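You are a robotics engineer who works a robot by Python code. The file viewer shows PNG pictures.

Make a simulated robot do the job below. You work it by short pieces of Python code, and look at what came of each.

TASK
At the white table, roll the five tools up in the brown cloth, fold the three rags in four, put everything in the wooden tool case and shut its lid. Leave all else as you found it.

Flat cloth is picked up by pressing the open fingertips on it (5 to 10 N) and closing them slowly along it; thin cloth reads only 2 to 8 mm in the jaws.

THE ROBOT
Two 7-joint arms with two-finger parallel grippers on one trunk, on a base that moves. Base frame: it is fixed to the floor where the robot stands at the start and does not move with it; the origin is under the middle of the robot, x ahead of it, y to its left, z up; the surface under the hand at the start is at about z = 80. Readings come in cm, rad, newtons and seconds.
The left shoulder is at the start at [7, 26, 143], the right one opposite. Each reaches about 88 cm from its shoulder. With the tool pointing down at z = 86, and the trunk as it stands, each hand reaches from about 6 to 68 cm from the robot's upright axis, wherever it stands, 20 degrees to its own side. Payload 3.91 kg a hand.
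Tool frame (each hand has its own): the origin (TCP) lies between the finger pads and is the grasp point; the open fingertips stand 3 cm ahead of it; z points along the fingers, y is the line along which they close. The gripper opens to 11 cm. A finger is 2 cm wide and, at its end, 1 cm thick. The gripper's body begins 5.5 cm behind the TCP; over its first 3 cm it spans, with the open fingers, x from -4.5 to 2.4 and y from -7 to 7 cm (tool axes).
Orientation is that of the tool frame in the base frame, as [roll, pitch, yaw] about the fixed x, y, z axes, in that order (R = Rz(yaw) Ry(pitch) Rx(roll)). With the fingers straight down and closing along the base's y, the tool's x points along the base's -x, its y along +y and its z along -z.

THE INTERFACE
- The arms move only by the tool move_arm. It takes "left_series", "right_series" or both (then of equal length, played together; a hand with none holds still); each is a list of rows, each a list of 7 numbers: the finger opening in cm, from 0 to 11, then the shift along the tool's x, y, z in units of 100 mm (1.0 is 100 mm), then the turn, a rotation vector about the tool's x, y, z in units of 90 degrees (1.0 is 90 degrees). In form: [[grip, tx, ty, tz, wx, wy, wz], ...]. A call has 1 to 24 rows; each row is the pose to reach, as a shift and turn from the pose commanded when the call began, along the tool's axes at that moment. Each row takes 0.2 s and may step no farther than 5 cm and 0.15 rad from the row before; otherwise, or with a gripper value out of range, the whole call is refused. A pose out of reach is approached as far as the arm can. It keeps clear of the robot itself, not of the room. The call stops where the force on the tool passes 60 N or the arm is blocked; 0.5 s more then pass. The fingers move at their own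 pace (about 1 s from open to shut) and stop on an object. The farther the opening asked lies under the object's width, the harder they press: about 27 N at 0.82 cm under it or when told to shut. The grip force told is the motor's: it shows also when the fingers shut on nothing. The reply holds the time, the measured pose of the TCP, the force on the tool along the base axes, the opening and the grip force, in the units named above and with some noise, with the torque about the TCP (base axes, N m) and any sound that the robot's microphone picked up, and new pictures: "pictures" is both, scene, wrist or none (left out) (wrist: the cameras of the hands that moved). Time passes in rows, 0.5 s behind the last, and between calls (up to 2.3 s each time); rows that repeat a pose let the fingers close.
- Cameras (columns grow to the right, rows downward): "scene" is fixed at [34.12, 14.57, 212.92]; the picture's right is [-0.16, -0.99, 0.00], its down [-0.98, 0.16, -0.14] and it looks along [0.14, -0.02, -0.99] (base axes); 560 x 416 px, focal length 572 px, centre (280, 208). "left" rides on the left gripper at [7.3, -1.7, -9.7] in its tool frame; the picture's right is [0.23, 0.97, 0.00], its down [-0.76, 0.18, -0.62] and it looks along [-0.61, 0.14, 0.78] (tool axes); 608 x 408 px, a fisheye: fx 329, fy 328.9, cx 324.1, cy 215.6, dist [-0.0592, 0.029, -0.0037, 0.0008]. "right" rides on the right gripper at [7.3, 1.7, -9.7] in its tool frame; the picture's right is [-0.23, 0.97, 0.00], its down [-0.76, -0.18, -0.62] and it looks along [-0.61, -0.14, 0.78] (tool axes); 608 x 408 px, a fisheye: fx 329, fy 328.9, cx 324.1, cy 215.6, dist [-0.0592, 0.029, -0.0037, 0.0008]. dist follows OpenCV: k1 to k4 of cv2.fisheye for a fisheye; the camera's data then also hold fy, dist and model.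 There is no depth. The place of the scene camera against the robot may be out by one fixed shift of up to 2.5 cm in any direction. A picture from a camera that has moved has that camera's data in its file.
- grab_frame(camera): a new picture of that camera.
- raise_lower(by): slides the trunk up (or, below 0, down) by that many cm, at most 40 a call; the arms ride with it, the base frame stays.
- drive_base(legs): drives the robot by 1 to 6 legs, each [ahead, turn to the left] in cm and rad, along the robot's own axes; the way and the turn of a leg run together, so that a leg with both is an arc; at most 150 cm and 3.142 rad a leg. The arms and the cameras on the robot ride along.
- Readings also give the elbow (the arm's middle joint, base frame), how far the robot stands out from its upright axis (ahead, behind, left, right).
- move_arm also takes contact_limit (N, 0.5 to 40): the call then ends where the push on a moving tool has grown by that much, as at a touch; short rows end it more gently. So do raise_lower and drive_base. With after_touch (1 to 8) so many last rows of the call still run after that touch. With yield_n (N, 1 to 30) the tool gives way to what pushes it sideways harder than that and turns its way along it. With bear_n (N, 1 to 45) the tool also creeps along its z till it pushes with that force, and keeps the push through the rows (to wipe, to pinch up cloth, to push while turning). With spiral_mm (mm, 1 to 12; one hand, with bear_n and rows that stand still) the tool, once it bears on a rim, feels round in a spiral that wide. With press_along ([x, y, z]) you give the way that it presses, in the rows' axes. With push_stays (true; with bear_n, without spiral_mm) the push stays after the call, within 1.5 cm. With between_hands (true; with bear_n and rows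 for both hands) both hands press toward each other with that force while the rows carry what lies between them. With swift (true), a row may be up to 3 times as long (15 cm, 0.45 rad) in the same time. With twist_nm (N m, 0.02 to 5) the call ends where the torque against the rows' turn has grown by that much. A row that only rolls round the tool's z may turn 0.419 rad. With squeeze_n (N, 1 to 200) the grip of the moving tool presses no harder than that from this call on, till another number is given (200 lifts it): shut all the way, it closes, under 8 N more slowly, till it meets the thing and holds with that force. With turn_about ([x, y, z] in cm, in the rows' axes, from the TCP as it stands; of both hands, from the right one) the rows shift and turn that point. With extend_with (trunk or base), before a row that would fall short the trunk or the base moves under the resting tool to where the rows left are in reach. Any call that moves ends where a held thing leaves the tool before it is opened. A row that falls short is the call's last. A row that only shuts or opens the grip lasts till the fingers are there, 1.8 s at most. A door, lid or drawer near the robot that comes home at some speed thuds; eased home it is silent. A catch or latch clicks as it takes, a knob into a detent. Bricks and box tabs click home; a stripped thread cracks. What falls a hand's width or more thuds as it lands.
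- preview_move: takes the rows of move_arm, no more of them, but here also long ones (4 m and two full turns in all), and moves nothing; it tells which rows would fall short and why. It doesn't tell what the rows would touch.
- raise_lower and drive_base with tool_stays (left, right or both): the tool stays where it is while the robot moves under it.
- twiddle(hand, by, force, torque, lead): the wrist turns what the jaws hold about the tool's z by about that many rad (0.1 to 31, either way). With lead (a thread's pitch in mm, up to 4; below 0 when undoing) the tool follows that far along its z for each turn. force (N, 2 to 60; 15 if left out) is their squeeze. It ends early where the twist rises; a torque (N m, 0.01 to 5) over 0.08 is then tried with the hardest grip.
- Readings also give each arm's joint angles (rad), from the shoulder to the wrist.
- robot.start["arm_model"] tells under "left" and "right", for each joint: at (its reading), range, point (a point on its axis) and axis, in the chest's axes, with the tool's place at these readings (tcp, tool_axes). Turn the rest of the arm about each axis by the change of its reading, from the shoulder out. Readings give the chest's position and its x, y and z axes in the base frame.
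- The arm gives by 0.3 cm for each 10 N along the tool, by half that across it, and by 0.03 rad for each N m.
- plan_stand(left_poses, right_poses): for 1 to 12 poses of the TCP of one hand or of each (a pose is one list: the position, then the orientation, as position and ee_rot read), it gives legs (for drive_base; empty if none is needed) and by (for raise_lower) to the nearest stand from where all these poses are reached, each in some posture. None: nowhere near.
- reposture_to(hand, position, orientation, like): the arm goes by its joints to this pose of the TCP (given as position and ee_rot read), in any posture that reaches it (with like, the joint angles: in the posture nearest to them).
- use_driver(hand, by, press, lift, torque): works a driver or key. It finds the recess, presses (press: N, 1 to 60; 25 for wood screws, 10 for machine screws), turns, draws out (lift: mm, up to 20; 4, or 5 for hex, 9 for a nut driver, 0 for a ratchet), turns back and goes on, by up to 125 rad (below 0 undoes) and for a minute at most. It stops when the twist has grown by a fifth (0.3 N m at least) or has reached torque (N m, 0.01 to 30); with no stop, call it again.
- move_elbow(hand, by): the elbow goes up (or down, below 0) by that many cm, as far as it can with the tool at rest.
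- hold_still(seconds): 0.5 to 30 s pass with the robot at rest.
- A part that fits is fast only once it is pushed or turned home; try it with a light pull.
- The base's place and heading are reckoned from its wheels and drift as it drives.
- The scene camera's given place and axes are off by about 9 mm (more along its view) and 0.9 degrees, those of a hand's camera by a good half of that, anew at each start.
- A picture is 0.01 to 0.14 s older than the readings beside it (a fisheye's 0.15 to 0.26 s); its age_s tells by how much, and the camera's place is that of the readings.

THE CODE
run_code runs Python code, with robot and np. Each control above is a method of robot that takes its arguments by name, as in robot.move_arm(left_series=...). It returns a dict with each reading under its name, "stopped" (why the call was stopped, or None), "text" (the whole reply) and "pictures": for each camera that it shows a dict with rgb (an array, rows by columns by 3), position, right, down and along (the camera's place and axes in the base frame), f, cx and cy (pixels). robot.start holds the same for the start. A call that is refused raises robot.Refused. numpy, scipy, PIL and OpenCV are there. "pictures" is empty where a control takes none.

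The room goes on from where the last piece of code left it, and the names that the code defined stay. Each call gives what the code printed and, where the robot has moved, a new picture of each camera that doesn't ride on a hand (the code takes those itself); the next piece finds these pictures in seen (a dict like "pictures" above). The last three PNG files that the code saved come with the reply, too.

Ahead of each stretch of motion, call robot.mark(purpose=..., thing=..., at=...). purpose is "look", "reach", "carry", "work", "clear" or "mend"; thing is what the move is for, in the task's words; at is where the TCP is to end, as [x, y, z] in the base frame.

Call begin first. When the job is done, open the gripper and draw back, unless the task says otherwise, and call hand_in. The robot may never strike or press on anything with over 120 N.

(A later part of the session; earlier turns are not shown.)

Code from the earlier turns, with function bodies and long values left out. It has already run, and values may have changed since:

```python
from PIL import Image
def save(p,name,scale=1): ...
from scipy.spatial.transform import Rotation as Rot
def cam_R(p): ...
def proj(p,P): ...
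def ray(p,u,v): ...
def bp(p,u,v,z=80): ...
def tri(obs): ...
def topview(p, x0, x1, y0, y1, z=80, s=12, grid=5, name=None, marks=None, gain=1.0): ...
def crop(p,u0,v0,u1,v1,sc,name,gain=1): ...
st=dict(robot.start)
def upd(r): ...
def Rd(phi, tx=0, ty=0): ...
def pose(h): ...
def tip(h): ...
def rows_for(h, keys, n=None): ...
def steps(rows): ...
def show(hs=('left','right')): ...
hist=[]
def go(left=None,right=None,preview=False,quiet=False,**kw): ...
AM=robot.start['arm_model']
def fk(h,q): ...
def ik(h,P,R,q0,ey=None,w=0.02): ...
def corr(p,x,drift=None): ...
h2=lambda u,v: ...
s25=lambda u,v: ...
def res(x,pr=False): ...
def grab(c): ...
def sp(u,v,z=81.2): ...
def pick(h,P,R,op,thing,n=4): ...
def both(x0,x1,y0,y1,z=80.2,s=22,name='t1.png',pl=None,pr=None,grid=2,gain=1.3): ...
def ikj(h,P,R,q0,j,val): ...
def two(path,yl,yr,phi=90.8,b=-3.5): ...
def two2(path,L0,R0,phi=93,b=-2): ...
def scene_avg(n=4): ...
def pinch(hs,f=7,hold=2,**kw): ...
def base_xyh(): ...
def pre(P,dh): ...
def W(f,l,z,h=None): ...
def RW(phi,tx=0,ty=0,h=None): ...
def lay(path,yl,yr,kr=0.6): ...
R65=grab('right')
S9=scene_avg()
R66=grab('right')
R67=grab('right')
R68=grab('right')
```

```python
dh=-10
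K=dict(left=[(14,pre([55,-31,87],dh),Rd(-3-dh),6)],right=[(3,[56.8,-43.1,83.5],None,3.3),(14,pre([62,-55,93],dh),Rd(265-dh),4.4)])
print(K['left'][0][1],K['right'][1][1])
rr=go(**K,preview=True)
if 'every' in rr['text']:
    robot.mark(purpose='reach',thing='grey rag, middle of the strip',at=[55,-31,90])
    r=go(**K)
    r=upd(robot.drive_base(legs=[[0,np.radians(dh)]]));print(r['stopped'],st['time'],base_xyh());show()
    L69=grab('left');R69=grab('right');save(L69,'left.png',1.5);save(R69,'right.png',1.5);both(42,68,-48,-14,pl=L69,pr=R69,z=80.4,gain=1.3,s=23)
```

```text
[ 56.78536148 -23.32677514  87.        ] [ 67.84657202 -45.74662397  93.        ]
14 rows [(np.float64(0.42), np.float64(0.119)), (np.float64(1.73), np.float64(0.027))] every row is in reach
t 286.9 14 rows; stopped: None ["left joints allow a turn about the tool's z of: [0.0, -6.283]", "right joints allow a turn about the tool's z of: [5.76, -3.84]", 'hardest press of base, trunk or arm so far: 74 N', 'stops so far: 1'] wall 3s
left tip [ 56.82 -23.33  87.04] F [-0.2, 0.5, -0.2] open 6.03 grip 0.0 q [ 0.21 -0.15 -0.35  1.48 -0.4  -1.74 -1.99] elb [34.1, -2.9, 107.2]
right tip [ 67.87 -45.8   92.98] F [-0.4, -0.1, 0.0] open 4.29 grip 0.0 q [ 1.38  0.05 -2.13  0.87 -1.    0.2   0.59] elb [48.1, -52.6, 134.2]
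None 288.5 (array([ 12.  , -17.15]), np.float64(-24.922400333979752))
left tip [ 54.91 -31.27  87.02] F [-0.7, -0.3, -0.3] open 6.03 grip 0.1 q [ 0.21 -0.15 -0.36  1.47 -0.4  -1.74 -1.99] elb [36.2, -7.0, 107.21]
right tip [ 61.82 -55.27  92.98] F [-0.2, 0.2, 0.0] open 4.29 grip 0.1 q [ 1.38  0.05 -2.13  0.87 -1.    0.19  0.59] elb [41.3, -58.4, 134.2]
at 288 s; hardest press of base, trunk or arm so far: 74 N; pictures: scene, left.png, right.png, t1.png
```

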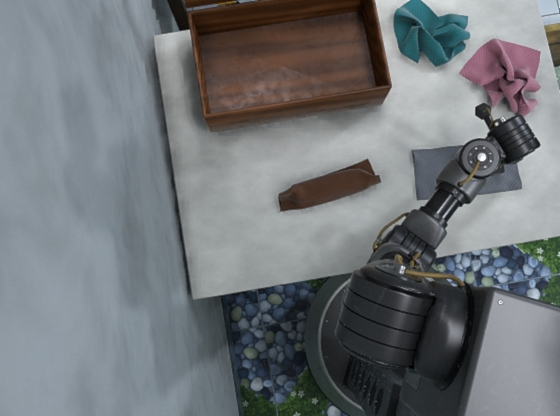

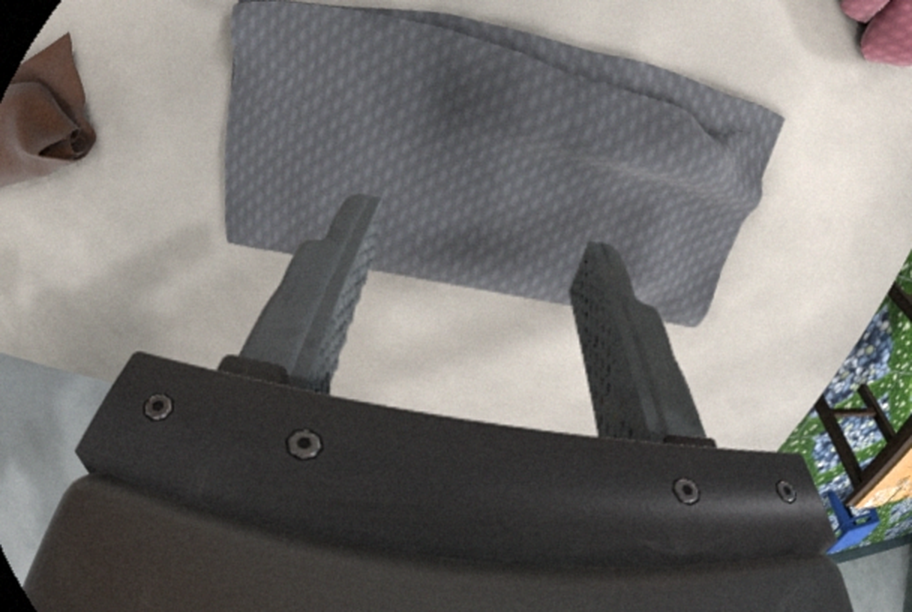

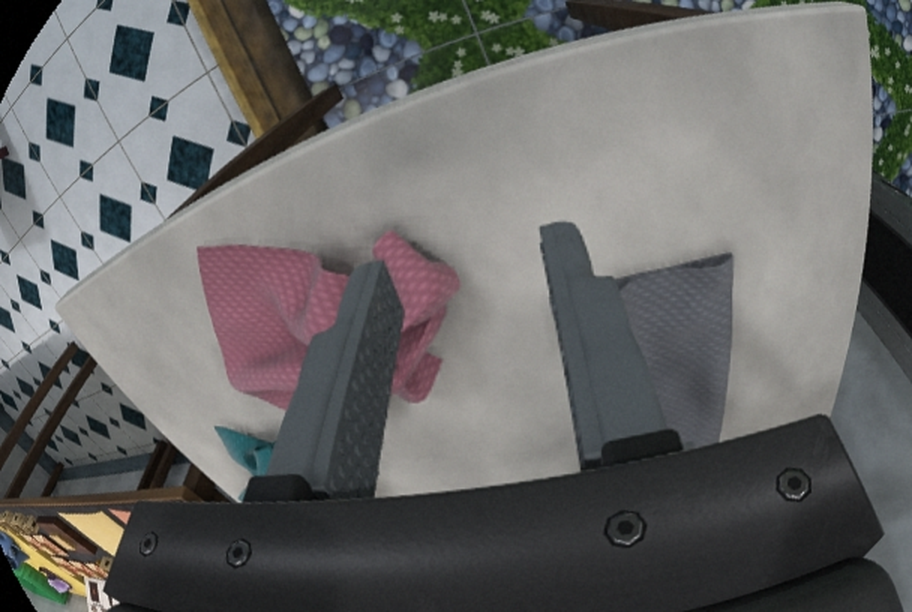

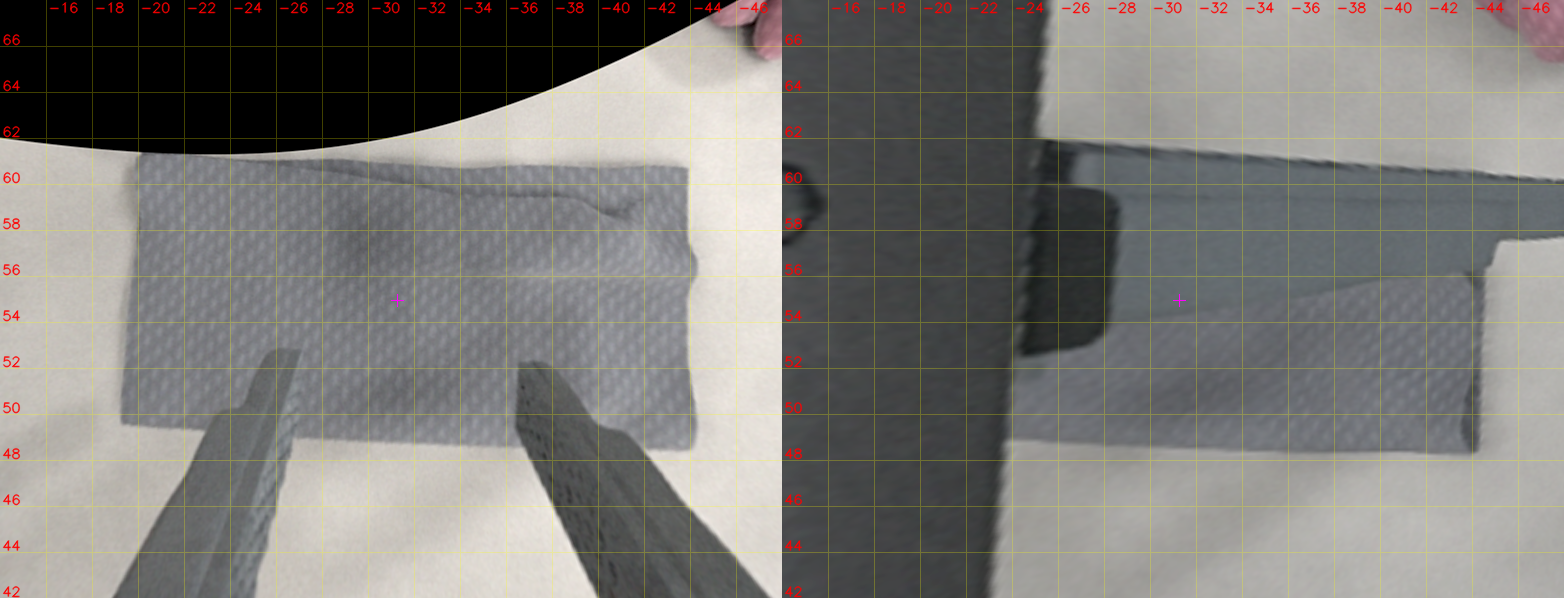

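```python
robot.mark(purpose='work',thing='grey rag, second fold',at=[54.9,-31.75,83.3])
r=go(left=[(3,[54.9,-31.75,82.5],Rd(-2.2),6),(6,[54.9,-31.75,80.45],None,6)],quiet=True)
r=pinch(['left'],f=7,hold=2)
L70=grab('left');R70=grab('right');save(L70,'left.png',1.5);save(R70,'right.png',1.5)
```

```text
t 290.1 6 rows; stopped: None ["left joints allow a turn about the tool's z of: [3.316, -0.873]", 'hardest press of base, trunk or arm so far: 74 N', 'stops so far: 1'] wall 1s
t 295.5 None [] wall 14
left tip [ 54.99 -31.72  80.25] F [-1.1, 1.7, 7.6] open 1.02 grip 26.9 q [ 0.26 -0.1  -0.47  1.22 -0.36 -1.49 -1.91] elb [38.5, -6.3, 107.5]
at 296 s; hardest press of base, trunk or arm so far: 74 N; pictures: scene, left.png, right.png
```

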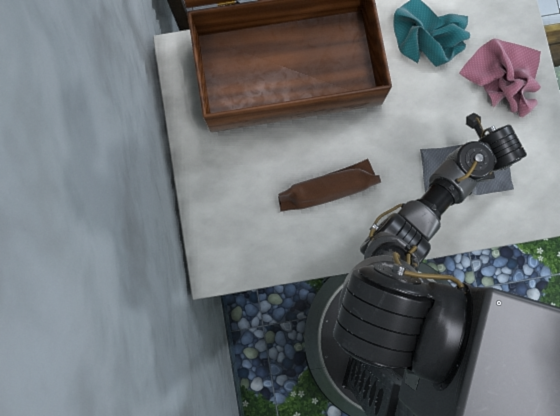

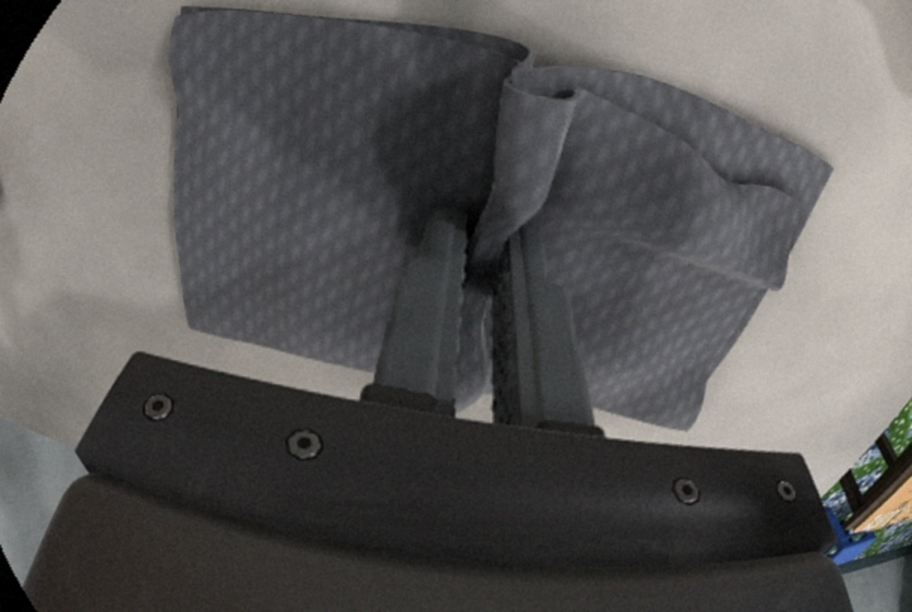

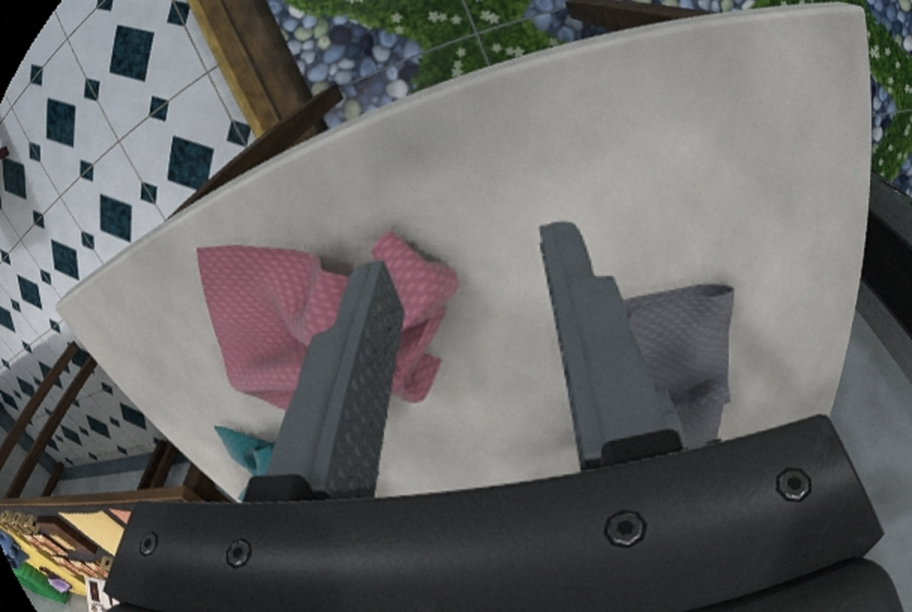

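```python
show(['left','right'])
print(base_xyh())
S=scene_avg()
save(S,'s.png',2)
Lp=grab('left'); Rp=grab('right')
save(Lp,'l.png',1.5); save(Rp,'r.png',1.5)
print(st.keys())
```

```text
left tip [ 54.99 -31.72  80.25] F [-1.1, 1.7, 7.6] open 1.02 grip 26.9 q [ 0.26 -0.1  -0.47  1.22 -0.36 -1.49 -1.91] elb [38.5, -6.3, 107.5]
right tip [ 61.81 -55.14  93.04] F [0.0, 0.0, 0.0] open 4.29 grip 0.0 q [ 1.38  0.05 -2.13  0.87 -1.    0.19  0.59] elb [41.3, -58.4, 134.2]
(array([ 11.99, -16.95]), np.float64(-24.935206584910464))
dict_keys(['stopped', 'text', 'time', 'left_position', 'left_ee_rot', 'left_force', 'left_wrist_torque', 'left_opening', 'left_grasp_force', 'left_joint angles', 'left_elbow', 'right_position', 'right_ee_rot', 'right_force', 'right_wrist_torque', 'right_opening', 'right_grasp_force', 'right_joint angles', 'right_elbow', 'trunk travel left (down, up)', 'robot x, y, heading', 'stands out', 'chest position', 'chest axes', 'pictures', 'arm_model', "left joints allow a turn about the tool's z of", "right joints allow a turn about the tool's z of", 'the left forearm leant on something, up to 75 N', 'hardest press of base, trunk or arm so far', 'stops so far', 'stopped in row 5 (left hand)', 'the left forearm leant on something, up to 38 N', 'stopped in row 9 (left hand)', 'left_mean force', 'right_mean force', 'stopped in row 8 (left hand)', 'stopped in row 6 (left hand)', 'right hand out of reach, approached as far as the arm can'])
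at 296 s; hardest press of base, trunk or arm so far: 74 N; pictures: s.png, l.png, r.png
```

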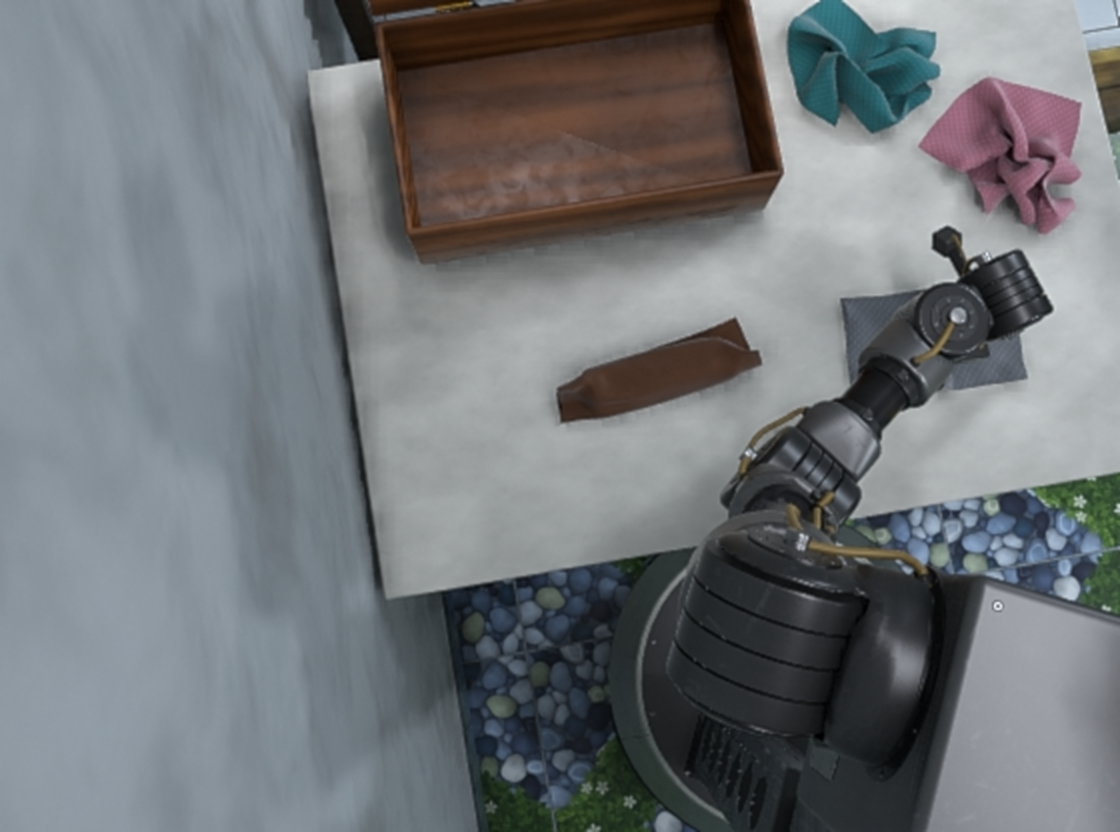

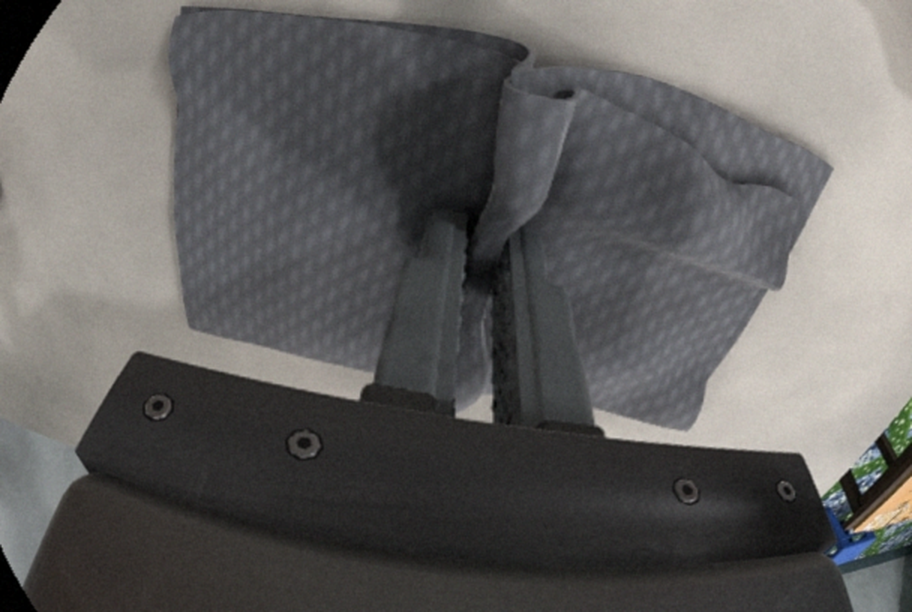

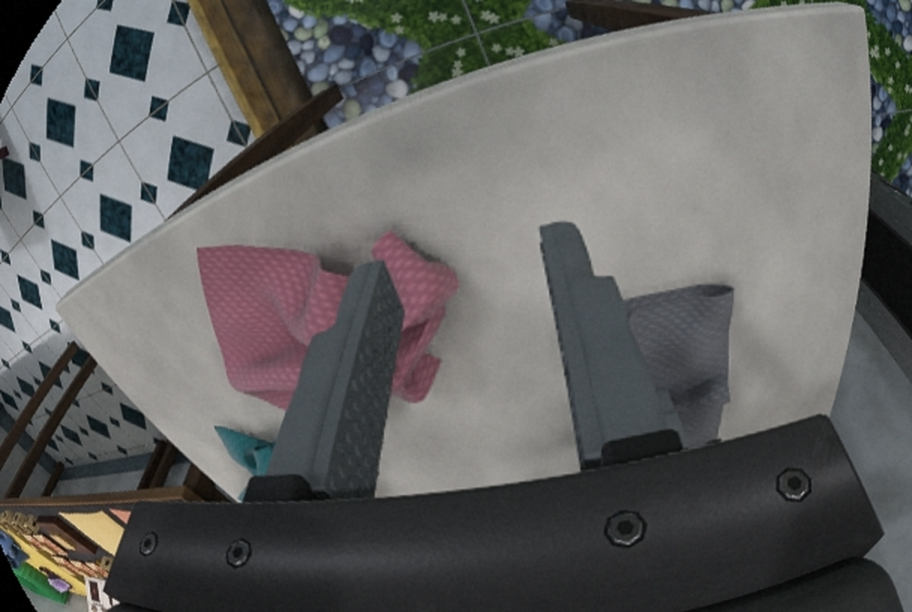

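```python
t0=tip('left');print(t0,pose('left'))
K1=[(1,t0+[0,0,2.0],None,0),(4,np.array([54.3,-31.0,90.0]),Rd(-2,0,0),0),(6,np.array([50.5,-27.5,93.5]),Rd(-1,0,-8),0),(9,np.array([44.5,-20,93]),Rd(0,0,-25),0)]
go(left=K1,preview=True)
K2=K1+[(11,np.array([44,-13,89]),Rd(0,0,-38),0),(13,np.array([44,-6,85]),Rd(0,0,-45),0),(15,np.array([44,0,82.5]),Rd(0,0,-45),0),(16,np.array([44,2,81.5]),Rd(0,0,-45),0),(19,np.array([44,8,82]),Rd(0,0,-45),0)]
go(left=K2,preview=True)
q=np.array(st['left_joint angles'])
for k in K2[1:]:
    R=k[2];q,e,el=ik('left',k[1]-3*R[:,2],R,q);print(np.round(q,2),round(e,2),np.round(el,1))
print(AM['left']['range'])
```

```text
[ 54.99194655 -31.7216651   80.25002425] (array([ 54.98, -31.72,  83.25]), array([[ 9.99307584e-01, -3.69931836e-02,  3.98218294e-03],
       [-3.69912625e-02, -9.99315435e-01, -5.55033429e-04],
       [ 3.99998933e-03,  4.07343140e-04, -9.99991917e-01]]))
9 rows [(np.float64(4.0), np.float64(0.116))] every row is in reach
19 rows [(np.float64(4.69), np.float64(0.12))] every row is in reach
[ 0.19 -0.18 -0.35  1.58 -0.37 -1.84 -2.01] 0.0 [ 35.2  -7.5 107.2]
[-0.01 -0.22 -0.23  1.92 -0.35 -1.89 -2.17] 0.0 [ 27.9  -5.6 106.2]
[-0.38 -0.4  -0.    2.22  0.13 -1.71 -3.  ] 1.04 [ 14.1  -5.6 109.5]
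[-0.44 -0.4   0.06  2.22  0.1  -1.62 -3.  ] 10.87 [ 12.1  -4.4 110.2]
[-0.43 -0.4   0.25  2.09 -0.07 -1.5  -3.  ] 17.7 [ 12.5  -4.  109.9]
[-0.49  0.31  0.45  1.64 -1.37 -0.28 -1.79] 0.0 [ 21.7  21.3 110.2]
[-0.49  0.34  0.46  1.57 -1.37 -0.25 -1.85] 0.0 [ 22.2  22.2 110.6]
[-0.53  0.43  0.52  1.47 -1.41 -0.14 -1.92] 0.0 [ 23.   25.4 112.5]
[[-1.15192, 2.96706], [-0.40143, 2.56563], [-2.56563, 2.56563], [0.03491, 2.51327], [-1.46608, 1.46608], [-2.00713, 2.00713], [-3.00197, 3.00197]]
at 296 s; hardest press of base, trunk or arm so far: 74 N; pictures: scene
```

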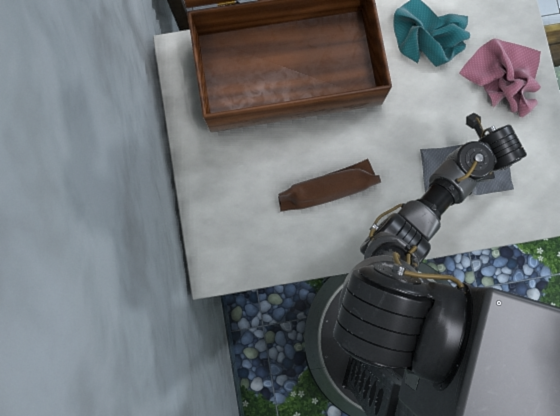

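```python
def swivel(h,P,R,n=60,seed=0):
    lo,hi=np.array(AM[h]['range']).T;rng=np.random.default_rng(seed);out=[]
    for i in range(n):
        q0=lo+(hi-lo)*rng.random(7)
        q,e,el=ik(h,np.array(P)-3*R[:,2],R,q0,w=0.002)
        if e<0.05: out.append(np.r_[el,q])
    out=np.array(out)
    return out[np.argsort(out[:,1])] if len(out) else out
np.set_printoptions(precision=2,suppress=True,linewidth=160)
for P,R in [((44.5,-20,93),Rd(0,0,-25)),((44,-13,89),Rd(0,0,-38)),((44,2,81.5),Rd(0,0,-45))]:
    o=swivel('left',P,R);print(P,len(o));print(o[::max(1,len(o)//10)])
```

```text
(44.5, -20, 93) 28
[[ 65.71   0.32 132.84   1.36   0.37  -2.57   2.22  -0.08  -0.85   0.01]
 [ 20.18   2.99 106.16  -0.29  -0.09  -0.39   2.21   0.92  -1.73   3.  ]
 [ 20.18   2.99 106.16  -0.29  -0.09  -0.39   2.21   0.92  -1.73   3.  ]
 [ 64.83   5.29 129.78   1.24   0.51  -2.33   2.22  -0.29  -0.85  -0.03]
 [ 29.32   8.2  105.32  -0.11   0.16  -0.76   2.2    1.47  -1.76   2.93]
 [ 63.53   8.38 127.3    1.13   0.58  -2.15   2.22  -0.45  -0.86  -0.06]
 [ 61.95  10.71 124.99   1.01   0.63  -1.97   2.22  -0.59  -0.86  -0.08]
 [ 58.87  13.47 121.32   0.82   0.68  -1.67   2.21  -0.79  -0.87  -0.12]
 [ 57.51  14.23 119.92   0.74   0.68  -1.56   2.21  -0.87  -0.88  -0.13]
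 [ 57.14  14.41 119.55   0.72   0.68  -1.53   2.21  -0.89  -0.88  -0.13]
 [ 45.83  14.57 110.62   0.25   0.52  -0.78   2.2   -1.47  -0.93  -0.21]
 [ 45.83  14.57 110.62   0.25   0.52  -0.78   2.2   -1.47  -0.93  -0.21]
 [ 45.83  14.57 110.62   0.25   0.52  -0.78   2.2   -1.47  -0.93  -0.21]
 [ 47.77  15.15 111.89   0.31   0.56  -0.89   2.2   -1.37  -0.92  -0.2 ]]
(44, -13, 89) 37
[[ 18.21  -6.46 108.15  -0.25  -0.4    0.32   2.08   1.26  -1.97   1.91]
 [ 18.82  -2.75 107.09  -0.27  -0.29   0.18   2.07   1.47  -2.     1.88]
 [ 60.47  16.93 125.89   1.02   0.77  -2.57   2.11   0.51  -0.55  -0.81]
 [ 27.55  22.55 110.11  -0.37   0.46  -0.1    2.09  -1.11  -0.62  -1.2 ]
 [ 55.46  23.42 123.86   0.74   0.94  -2.08   2.11   0.19  -0.53  -0.89]
 [ 31.17  25.68 112.12  -0.33   0.6   -0.29   2.1   -0.91  -0.59  -1.16]
 [ 32.9   26.72 113.05  -0.31   0.66  -0.38   2.1   -0.82  -0.58  -1.14]
 [ 48.59  27.65 120.78   0.3    0.99  -1.44   2.11  -0.14  -0.53  -0.97]
 [ 36.47  28.17 114.9    2.91   2.37   2.57   2.11  -0.66  -0.56  -1.1 ]
 [ 38.26  28.6  115.8    2.97   2.32   2.46   2.11  -0.58  -0.55  -1.08]
 [ 38.29  28.6  115.81   2.97   2.32   2.46   2.11  -0.58  -0.55  -1.08]
 [ 38.29  28.6  115.81   2.97   2.32   2.46   2.11  -0.58  -0.55  -1.08]
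 [ 40.92  28.9  117.12  -0.08   0.88  -0.85   2.11  -0.47  -0.55  -1.06]]
(44, 2, 81.5) 28
[[ 53.69  25.49 123.76   0.7    0.96  -2.57   1.66   0.76   0.04  -0.88]
 [ 23.34  26.08 112.93  -0.55   0.47   0.26   1.61  -1.16  -0.13  -1.77]
 [ 51.69  27.91 124.23   0.59   1.04  -2.33   1.68   0.6    0.08  -0.95]
 [ 50.96  28.63 124.32   0.55   1.06  -2.25   1.68   0.55   0.09  -0.97]
 [ 50.17  29.35 124.39   0.49   1.08  -2.16   1.69   0.5    0.1   -1.  ]
 [ 46.63  31.82 124.32   0.23   1.12  -1.73   1.7    0.28   0.13  -1.1 ]
 [ 46.44  31.92 124.3    0.21   1.13  -1.7    1.7    0.27   0.13  -1.11]
 [ 44.53  32.84 124.06   0.07   1.13  -1.48   1.7    0.17   0.14  -1.16]
 [ 31.91  33.6  119.78  -0.53   0.87  -0.36   1.69  -0.53   0.1   -1.48]
 [ 41.1   33.94 123.35   2.97   2.04   2.04   1.71  -0.02   0.15  -1.25]
 [ 33.36  34.   120.51  -0.5    0.92  -0.46   1.69  -0.44   0.11  -1.45]
 [ 39.52  34.22 122.91   2.88   2.07   2.19   1.7   -0.11   0.14  -1.29]
 [ 35.02  34.28 121.27   2.69   2.18   2.57   1.7   -0.35   0.12  -1.4 ]
 [ 35.47  34.32 121.45   2.7    2.16   2.53   1.7   -0.33   0.13  -1.39]]
at 296 s; hardest press of base, trunk or arm so far: 74 N; pictures: none, as the robot has not moved
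```

```python
def track(h,keys,sub=4,ey=None):
    q=np.array(st[h+'_joint angles']);p0,R0=pose(h);P0=tip(h)
    for k in keys:
        P=P0 if k[1] is None else np.array(k[1],float);R=R0 if k[2] is None else k[2]
        w=Rot.from_matrix(R0.T@R).as_rotvec()
        for s_ in np.linspace(0,1,sub+1)[1:]:
            Ri=R0@Rot.from_rotvec(w*s_).as_matrix();Pi=P0+(P-P0)*s_
            q,e,el=ik(h,Pi-3*Ri[:,2],Ri,q,ey=ey)
        print(np.round(P,1),'q',np.round(q,2),'e %.2f'%e,'elb',np.round(el,1));P0,R0=P,R
for nm,(xe,ye) in dict(a=(41,-19),b=(60,-20),c=(60,22),d=(50,22)).items():
    print(nm)
    K=[(1,t0+[0,0,2.0],None,0),(4,np.array([55.5,-31.0,90.0]),Rd(5,0,0),0),(10,np.array([xe+12,(ye-31)/2,95]),Rd(50,15,0),0),(16,np.array([xe+15,ye,91]),Rd(90,35,0),0),(19,np.array([xe+7,ye,85]),Rd(90,45,0),0),(22,np.array([xe,ye,81.5]),Rd(90,45,0),0),(24,np.array([xe-5,ye,82]),Rd(90,45,0),0)]
    track('left',K)
    try: go(left=K,preview=True)
    except Exception as e: print(e)
```

```text
a
[ 55.  -31.7  82.3] q [ 0.25 -0.11 -0.43  1.3  -0.38 -1.57 -1.92] e 0.00 elb [ 37.8  -6.4 107.4]
[ 55.5 -31.   90. ] q [ 0.22 -0.17 -0.33  1.55 -0.35 -1.83 -1.91] e 0.00 elb [ 36.   -7.7 107.4]
[ 53. -25.  95.] q [ 0.14  0.11 -0.68  1.98 -0.19 -1.91 -0.98] e 0.00 elb [ 37.1   2.4 105.9]
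[ 56. -19.  91.] q [ 0.48  0.5  -1.39  1.98 -0.23 -1.72  0.44] e 0.00 elb [ 50.9  10.8 112.6]
[ 48. -19.  85.] q [ 0.63  0.29 -1.96  1.78 -0.32 -1.85  1.05] e 0.00 elb [ 51.6   2.1 112.4]
[ 41.  -19.   81.5] q [ 0.54  0.16 -2.08  1.65 -0.3  -1.88  1.16] e 0.00 elb [ 47.1  -1.1 109.8]
[ 36. -19.  82.] q [ 0.47  0.09 -2.11  1.64 -0.29 -1.97  1.19] e 0.00 elb [ 43.9  -2.1 108.5]
too many rows 27
b
[ 55.  -31.7  82.3] q [ 0.25 -0.11 -0.43  1.3  -0.38 -1.57 -1.92] e 0.00 elb [ 37.8  -6.4 107.4]
[ 55.5 -31.   90. ] q [ 0.22 -0.17 -0.33  1.55 -0.35 -1.83 -1.91] e 0.00 elb [ 36.   -7.7 107.4]
[ 72.  -25.5  95. ] q [ 0.41  0.04 -0.36  1.53 -0.08 -1.71 -1.43] e 0.00 elb [ 45.4  -3.5 109.4]
[ 75. -20.  91.] q [ 0.35  0.31 -0.8   1.56  0.48 -1.35 -0.82] e 0.00 elb [ 46.7   6.1 109.4]
[ 67. -20.  85.] q [ 0.4   0.33 -1.41  1.45  1.07 -1.21 -0.79] e 0.00 elb [ 46.5   6.1 109.3]
[ 60.  -20.   81.5] q [ 0.33  0.25 -1.56  1.38  1.28 -1.16 -0.82] e 0.00 elb [ 42.9   4.4 107.6]
[ 55. -20.  82.] q [ 0.14  0.15 -1.37  1.42  1.47 -0.97 -1.16] e 0.00 elb [ 35.7   3.8 105.6]
too many rows 27
c
[ 55.  -31.7  82.3] q [ 0.25 -0.11 -0.43  1.3  -0.38 -1.57 -1.92] e 0.00 elb [ 37.8  -6.4 107.4]
[ 55.5 -31.   90. ] q [ 0.22 -0.17 -0.33  1.55 -0.35 -1.83 -1.91] e 0.00 elb [ 36.   -7.7 107.4]
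[72.  -4.5 95. ] q [ 0.14  0.06  0.23  1.86 -0.16 -1.75 -1.91] e 0.00 elb [ 37.9   2.8 106.1]
[75. 22. 91.] q [ 0.45 -0.07  1.5   1.67 -0.39 -1.32 -2.3 ] e 0.00 elb [ 44.5  -2.9 108.9]
[67. 22. 85.] q [ 0.51 -0.07  2.13  1.57 -1.08 -1.13 -2.28] e 0.00 elb [ 44.8  -3.7 109.2]
[60.  22.  81.5] q [ 0.4  -0.08  2.27  1.5  -1.28 -1.05 -2.22] e 0.00 elb [ 40.8  -2.3 107.3]
[55. 22. 82.] q [ 0.27 -0.12  2.24  1.55 -1.47 -0.94 -1.99] e 0.00 elb [ 35.9  -1.7 106. ]
too many rows 34
d
[ 55.  -31.7  82.3] q [ 0.25 -0.11 -0.43  1.3  -0.38 -1.57 -1.92] e 0.00 elb [ 37.8  -6.4 107.4]
[ 55.5 -31.   90. ] q [ 0.22 -0.17 -0.33  1.55 -0.35 -1.83 -1.91] e 0.00 elb [ 36.   -7.7 107.4]
[62.  -4.5 95. ] q [-0.11  0.04  0.14  2.14 -0.14 -1.79 -1.83] e 0.00 elb [ 29.2   5.7 105.1]
[65. 22. 91.] q [ 0.73 -0.13  2.02  1.91 -0.24 -1.5  -3.  ] e 0.00 elb [ 50.4  -8.5 113.9]
[57. 22. 85.] q [ 0.76  0.07  2.57  1.73 -0.8  -1.46 -3.  ] e 4.87 elb [ 53.   -2.7 114. ]
[50.  22.  81.5] q [ 0.1  -0.19  2.13  1.57 -1.47 -0.77 -1.88] e 0.00 elb [ 29.4  -1.5 105.4]
[45. 22. 82.] q [-0.05 -0.26  2.04  1.61 -1.47 -0.62 -1.79] e 0.00 elb [ 23.4  -1.3 105.8]
too many rows 30
at 296 s; hardest press of base, trunk or arm so far: 74 N; pictures: none, as the robot has not moved
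```

```python
K=[(1,t0+[0,0,1.6],None,0),(4,np.array([55.6,-31.3,89.5]),Rd(0,0,0),0),(7,np.array([59,-28.5,93.5]),Rd(20,4,0),0),(12,np.array([66,-22.5,94]),Rd(60,18,0),0),(16,np.array([69.5,-20.5,92.5]),Rd(88,28,0),0)]
track('left',K)
r=go(left=K,preview=True)
if 'every row is in reach' in r['text']:
    robot.mark(purpose='work',thing='grey rag',at=[68,-20.5,95])
    go(left=K)
    Lp=grab('left');Rp=grab('right');save(Lp,'l.png',1.5);save(Rp,'r.png',1.5);S=scene_avg();save(S,'s.png',2)
```

```text
[ 55.  -31.7  81.9] q [ 0.25 -0.11 -0.44  1.28 -0.37 -1.55 -1.92] e 0.00 elb [ 37.9  -6.4 107.4]
[ 55.6 -31.3  89.5] q [ 0.22 -0.18 -0.32  1.52 -0.39 -1.81 -1.97] e 0.00 elb [ 36.2  -7.9 107.5]
[ 59.  -28.5  93.5] q [ 0.24 -0.12 -0.32  1.67 -0.28 -1.9  -1.75] e 0.00 elb [ 37.5  -6.4 107.3]
[ 66.  -22.5  94. ] q [ 0.25  0.14 -0.48  1.77 -0.06 -1.73 -1.13] e 0.00 elb [ 41.8   2.1 107.2]
[ 69.5 -20.5  92.5] q [ 0.31  0.32 -0.74  1.74  0.18 -1.55 -0.63] e 0.00 elb [ 45.5   7.2 108.9]
17 rows [(np.float64(2.72), np.float64(0.147))] every row is in reach
t 299.8 17 rows; stopped: None ["left joints allow a turn about the tool's z of: [3.84, -4.712]", 'hardest press of base, trunk or arm so far: 74 N', 'stops so far: 1'] wall 12s
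left tip [ 69.5  -20.42  92.1 ] F [-0.1, -0.5, -0.6] open 0.34 grip 8.5 q [ 0.3   0.32 -0.77  1.73  0.36 -1.54 -0.76] elb [45.4, 7.0, 108.7]
at 300 s; hardest press of base, trunk or arm so far: 74 N; pictures: scene, l.png, r.png, s.png
```

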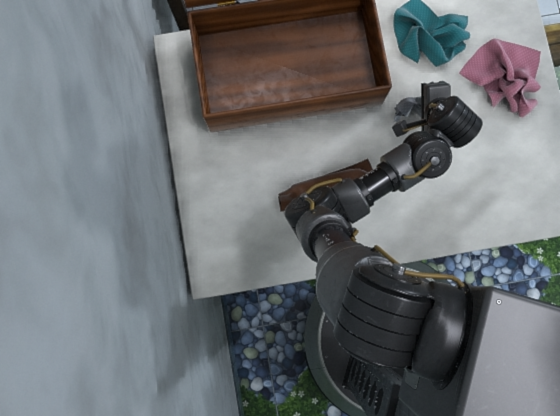

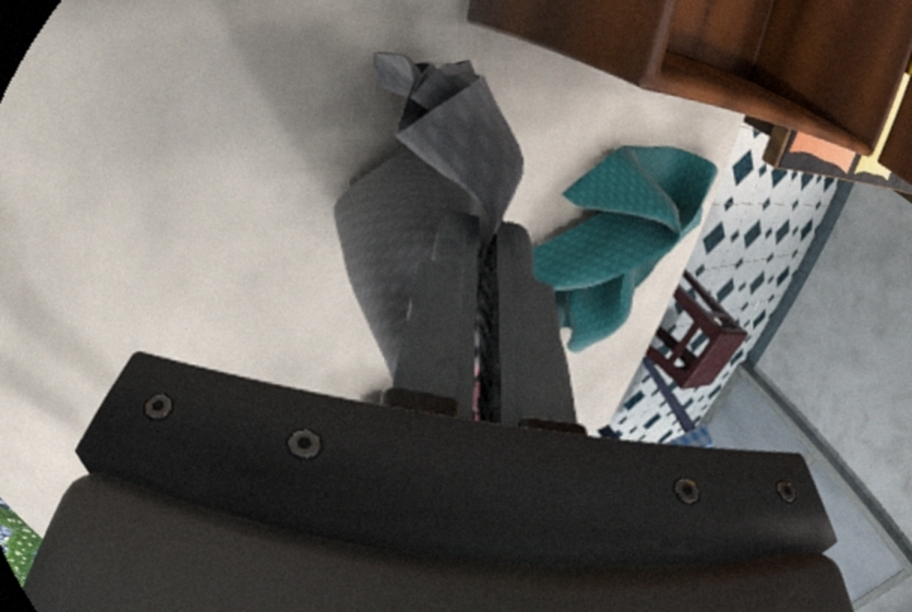

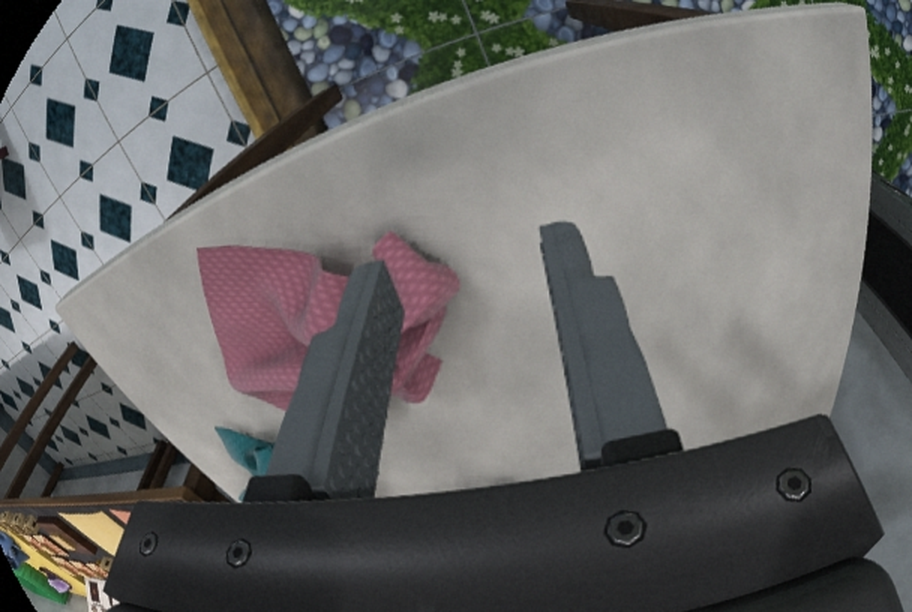

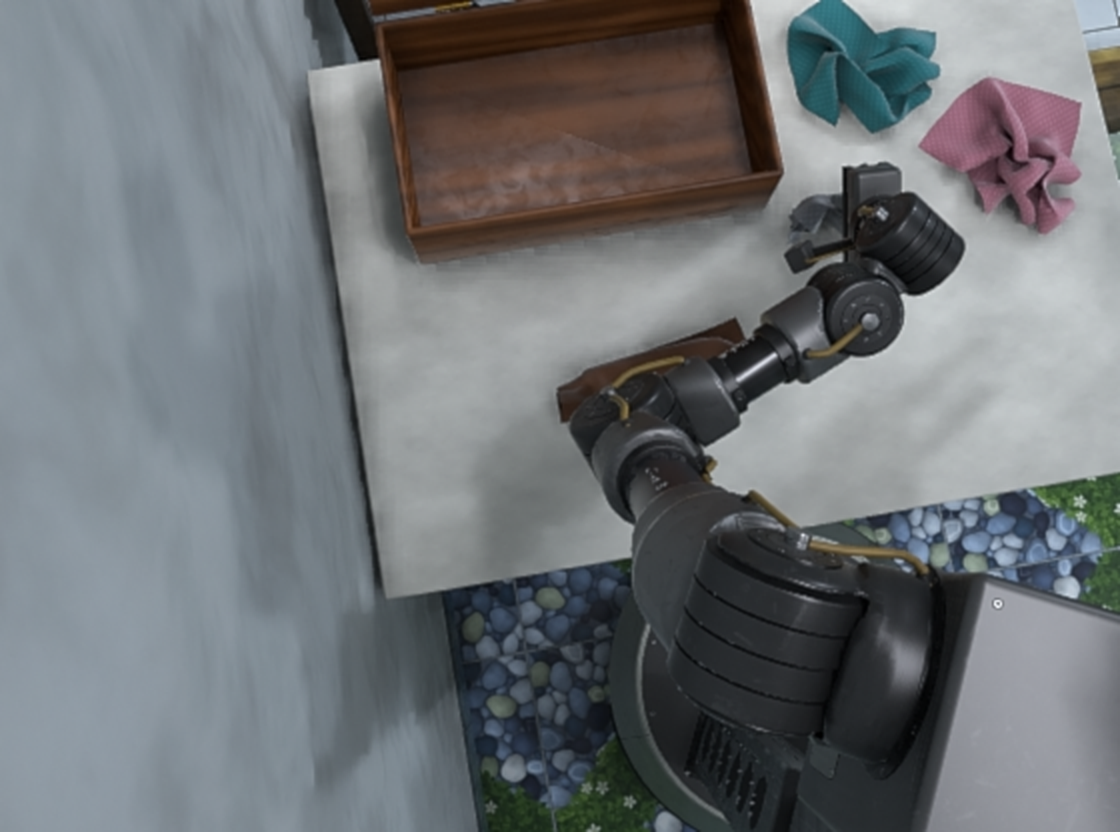

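```python
def avg(cam,n=4):
    ps=[grab(cam) for i in range(n)];p=dict(ps[-1]);p['rgb']=np.mean([x['rgb'] for x in ps],0).astype(np.uint8);return p
Lp=avg('left')
crop(Lp,190,10,410,290,4,'l.png',1.7)
crop(S,375,75,475,150,10,'s.png',1.5)
for P in [tip('left'),tip('left')-[0,0,5],tip('left')-[0,0,10],tip('left')-[0,0,12],tip('left')+[0,6,0],tip('left')+[0,6,-10],tip('left')+[0,-6,-10]]:
    print(P,(proj(Lp,np.array([P]))-[190,10])*4,(proj(S,np.array([P]))-[375,75])*10)
```

```text
[ 69.5  -20.42  92.1 ] [[520.49 617.82]] [[433.67 253.89]]
[ 69.5  -20.42  87.1 ] [[359.01 433.07]] [[383.11 325.69]]
[ 69.5  -20.42  82.1 ] [[256.51 318.41]] [[336.27 392.21]]
[ 69.5  -20.42  80.1 ] [[225.87 284.54]] [[318.48 417.47]]
[ 69.5  -14.42  92.1 ] [[645.01  89.02]] [[162.32 295.27]]
[ 69.5  -14.42  82.1 ] [[307.63 -17.89]] [[ 84.83 430.62]]
[ 69.5  -26.42  82.1 ] [[225.97 612.83]] [[587.46 353.84]]
at 300 s; hardest press of base, trunk or arm so far: 74 N; pictures: l.png, s.png
```

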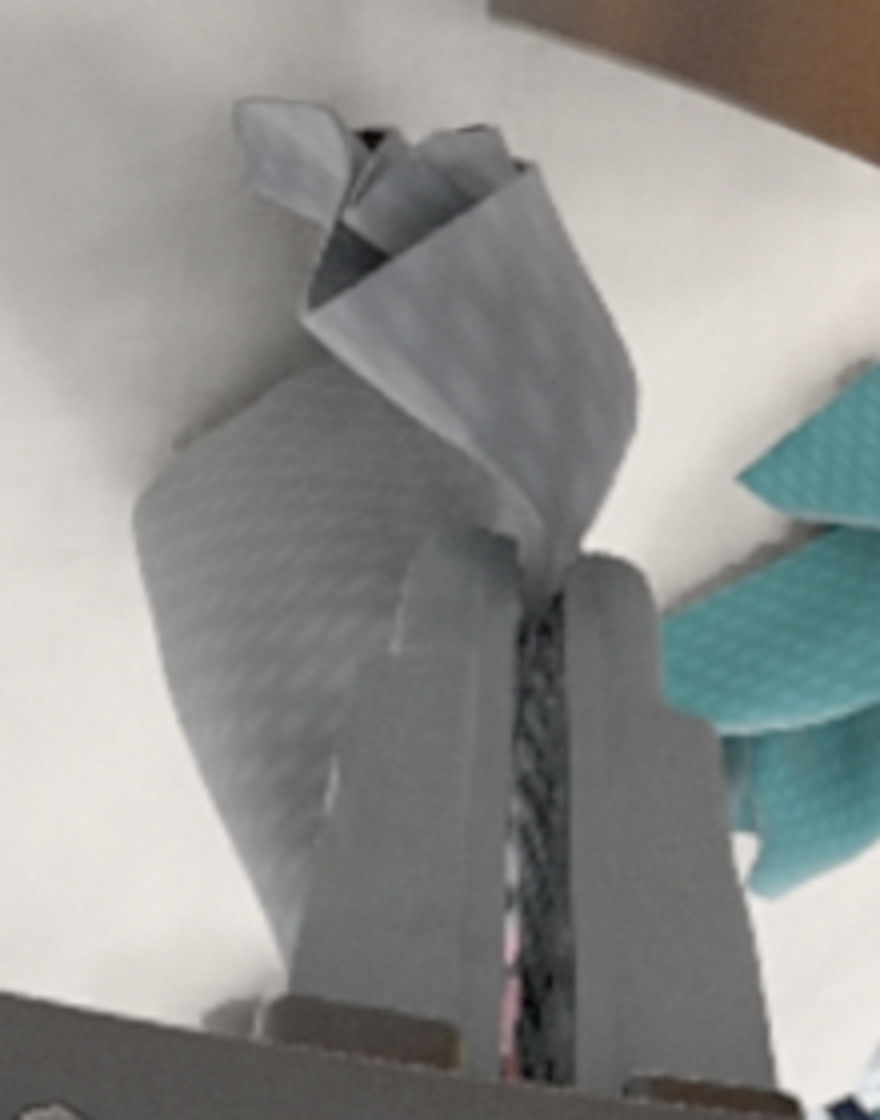

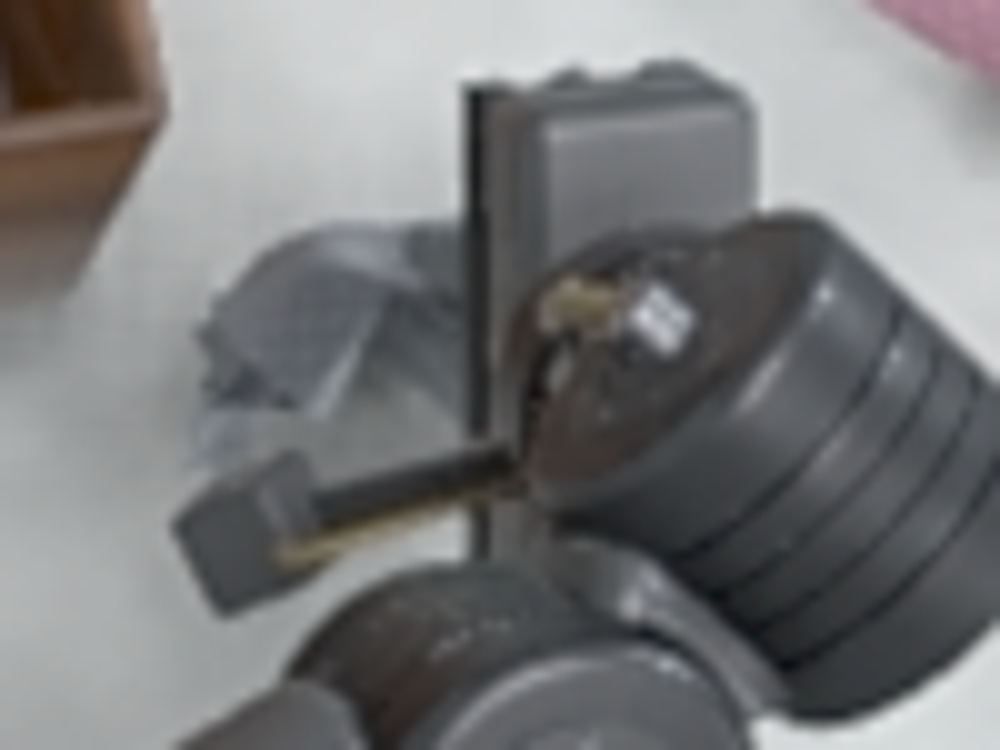

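```python
def Lc(u,v,o=(190,10),s=4): return (o[0]+(u+.5)/s-.5,o[1]+(v+.5)/s-.5)
for a,b in [((240,100),(195,450)),((535,165),(215,300)),((305,320),(315,420)),((635,400),(340,230)),((490,128),(197,335)),((385,128),(205,385))]:
    print(a,tri([(Lp,*Lc(*a)),(S,*Lc(*b,o=(375,75),s=10))]))
for a in [(180,445),(135,500),(290,980),(205,1020),(320,370)]:
    print(a,[np.round(bp(Lp,*Lc(*a),z),1) for z in (80,82,85)])
crop(Lp,150,150,330,300,5,'l.png',1.2)
```

```text
(240, 100) (array([ 67.77, -15.98,  85.42]), [np.float64(0.1), np.float64(0.1)])
(535, 165) (array([ 70.09, -15.99,  89.41]), [np.float64(0.14), np.float64(0.14)])
(305, 320) (array([ 66.38, -16.96,  92.24]), [np.float64(0.14), np.float64(0.14)])
(635, 400) (array([ 70.8 , -18.38,  91.28]), [np.float64(0.28), np.float64(0.28)])
(490, 128) (array([ 69.31, -15.48,  89.59]), [np.float64(0.06), np.float64(0.06)])
(385, 128) (array([ 68.36, -15.66,  88.9 ]), [np.float64(0.02), np.float64(0.02)])
(180, 445) [array([ 68.9, -23.7,  80. ]), array([ 68.3, -22.8,  82. ]), array([ 67.5, -21.4,  85. ])]
(135, 500) [array([ 68.1, -24.8,  80. ]), array([ 67.6, -23.8,  82. ]), array([ 66.8, -22.3,  85. ])]
(290, 980) [array([ 72.6, -39.8,  80. ]), array([ 71.7, -37.4,  82. ]), array([ 70.4, -33.9,  85. ])]
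(205, 1020) [array([ 70.2, -40.7,  80. ]), array([ 69.5, -38.2,  82. ]), array([ 68.5, -34.6,  85. ])]
(320, 370) [array([ 71.6, -22.3,  80. ]), array([ 70.8, -21.5,  82. ]), array([ 69.6, -20.3,  85. ])]
at 300 s; hardest press of base, trunk or arm so far: 74 N; pictures: l.png
```

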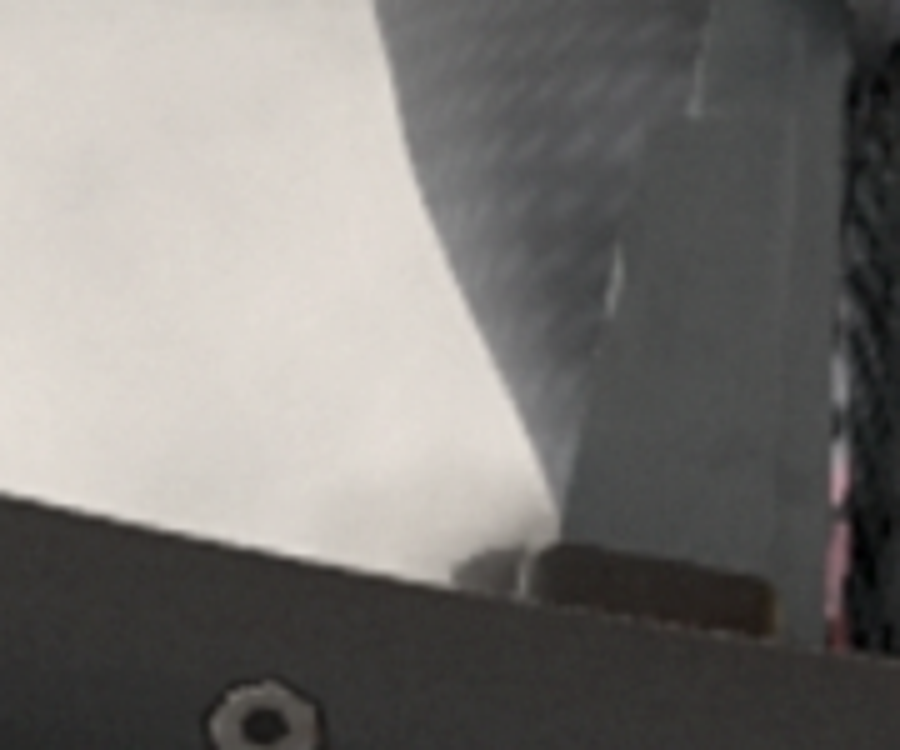

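```python
print(type(hist),len(hist))
h0=hist[-1];print(type(h0), h0.keys() if isinstance(h0,dict) else [type(x) for x in h0])
for i,x in enumerate(hist[-22:]):
    p=x if isinstance(x,dict) else x[-1]
    print(len(hist)-22+i,(x[0:2] if not isinstance(x,dict) else ''),np.round(p['position'],1),p['rgb'].shape)
```

```text
<class 'list'> 177
<class 'dict'> dict_keys(['position', 'right', 'down', 'along', 'f', 'cx', 'cy', 'fy', 'dist', 'model', 'age_s', 'rgb', 'cam', 'pose', 'opening', 'raw'])
155  [ 52.8 -49.8  92.2] (408, 608, 3)
156  [ 54.2 -50.   92.1] (408, 608, 3)
157  [ 62.1 -30.1  99.7] (408, 608, 3)
158  [ 59.3 -62.2 104.7] (408, 608, 3)
159  [ 62.1 -30.4  92.9] (408, 608, 3)
160  [ 59.3 -62.1 104.8] (408, 608, 3)
161  [ 33.8  14.4 212.7] (416, 560, 3)
162  [ 33.8  14.4 212.7] (416, 560, 3)
163  [ 33.8  14.4 212.7] (416, 560, 3)
164  [ 33.8  14.4 212.7] (416, 560, 3)
165  [ 62.1 -30.4  92.9] (408, 608, 3)
166  [ 59.3 -62.1 104.8] (408, 608, 3)
167  [ 62.4 -13.2 102.7] (408, 608, 3)
168  [ 59.4 -62.1 104.8] (408, 608, 3)
169  [ 33.8  14.4 212.7] (416, 560, 3)
170  [ 33.8  14.4 212.7] (416, 560, 3)
171  [ 33.8  14.4 212.7] (416, 560, 3)
172  [ 33.8  14.4 212.7] (416, 560, 3)
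173  [ 62.5 -13.2 102.6] (408, 608, 3)
174  [ 62.5 -13.2 102.6] (408, 608, 3)
175  [ 62.5 -13.2 102.6] (408, 608, 3)
176  [ 62.5 -13.2 102.6] (408, 608, 3)
at 300 s; hardest press of base, trunk or arm so far: 74 N; pictures: none, as the robot has not moved
```

```python
a=topview(hist[157],46,66,-47,-17,z=80.3,s=24,grid=2,gain=1.6)
b=topview(hist[165],46,66,-47,-17,z=80.3,s=24,grid=2,gain=1.6)
Image.fromarray(np.vstack([a,b])).save('t1.png')
crop(hist[165],250,10,430,290,4,'l.png',1.9)
p=hist[165]
print(p['opening'],hist[157]['opening'])
for h in (0,1,2,3,4):
    print(h,(proj(p,np.array([[56,-31.75,80.25+h],[54,-31.7,80.25+h]]))-[250,10])*4)
p=Lp;P0,R0=pose('left')
for h in (0,1,2,3,4):
    print(h,(proj(p,np.array([tip('left')-h*R0[:,2]+R0[:,0]]))-[190,10])*4)
```

```text
1.02 6.03
0 [[307.52 530.68]
 [268.81 683.4 ]]
1 [[308.48 574.06]
 [267.44 733.28]]
2 [[309.57 623.75]
 [265.93 789.29]]
3 [[310.79 681.03]
 [264.3  852.35]]
4 [[312.18 747.46]
 [262.52 923.48]]
0 [[541.15 539.71]]
1 [[541.59 584.12]]
2 [[542.07 634.94]]
3 [[542.62 693.45]]
4 [[543.24 761.2 ]]
at 300 s; hardest press of base, trunk or arm so far: 74 N; pictures: t1.png, l.png
```

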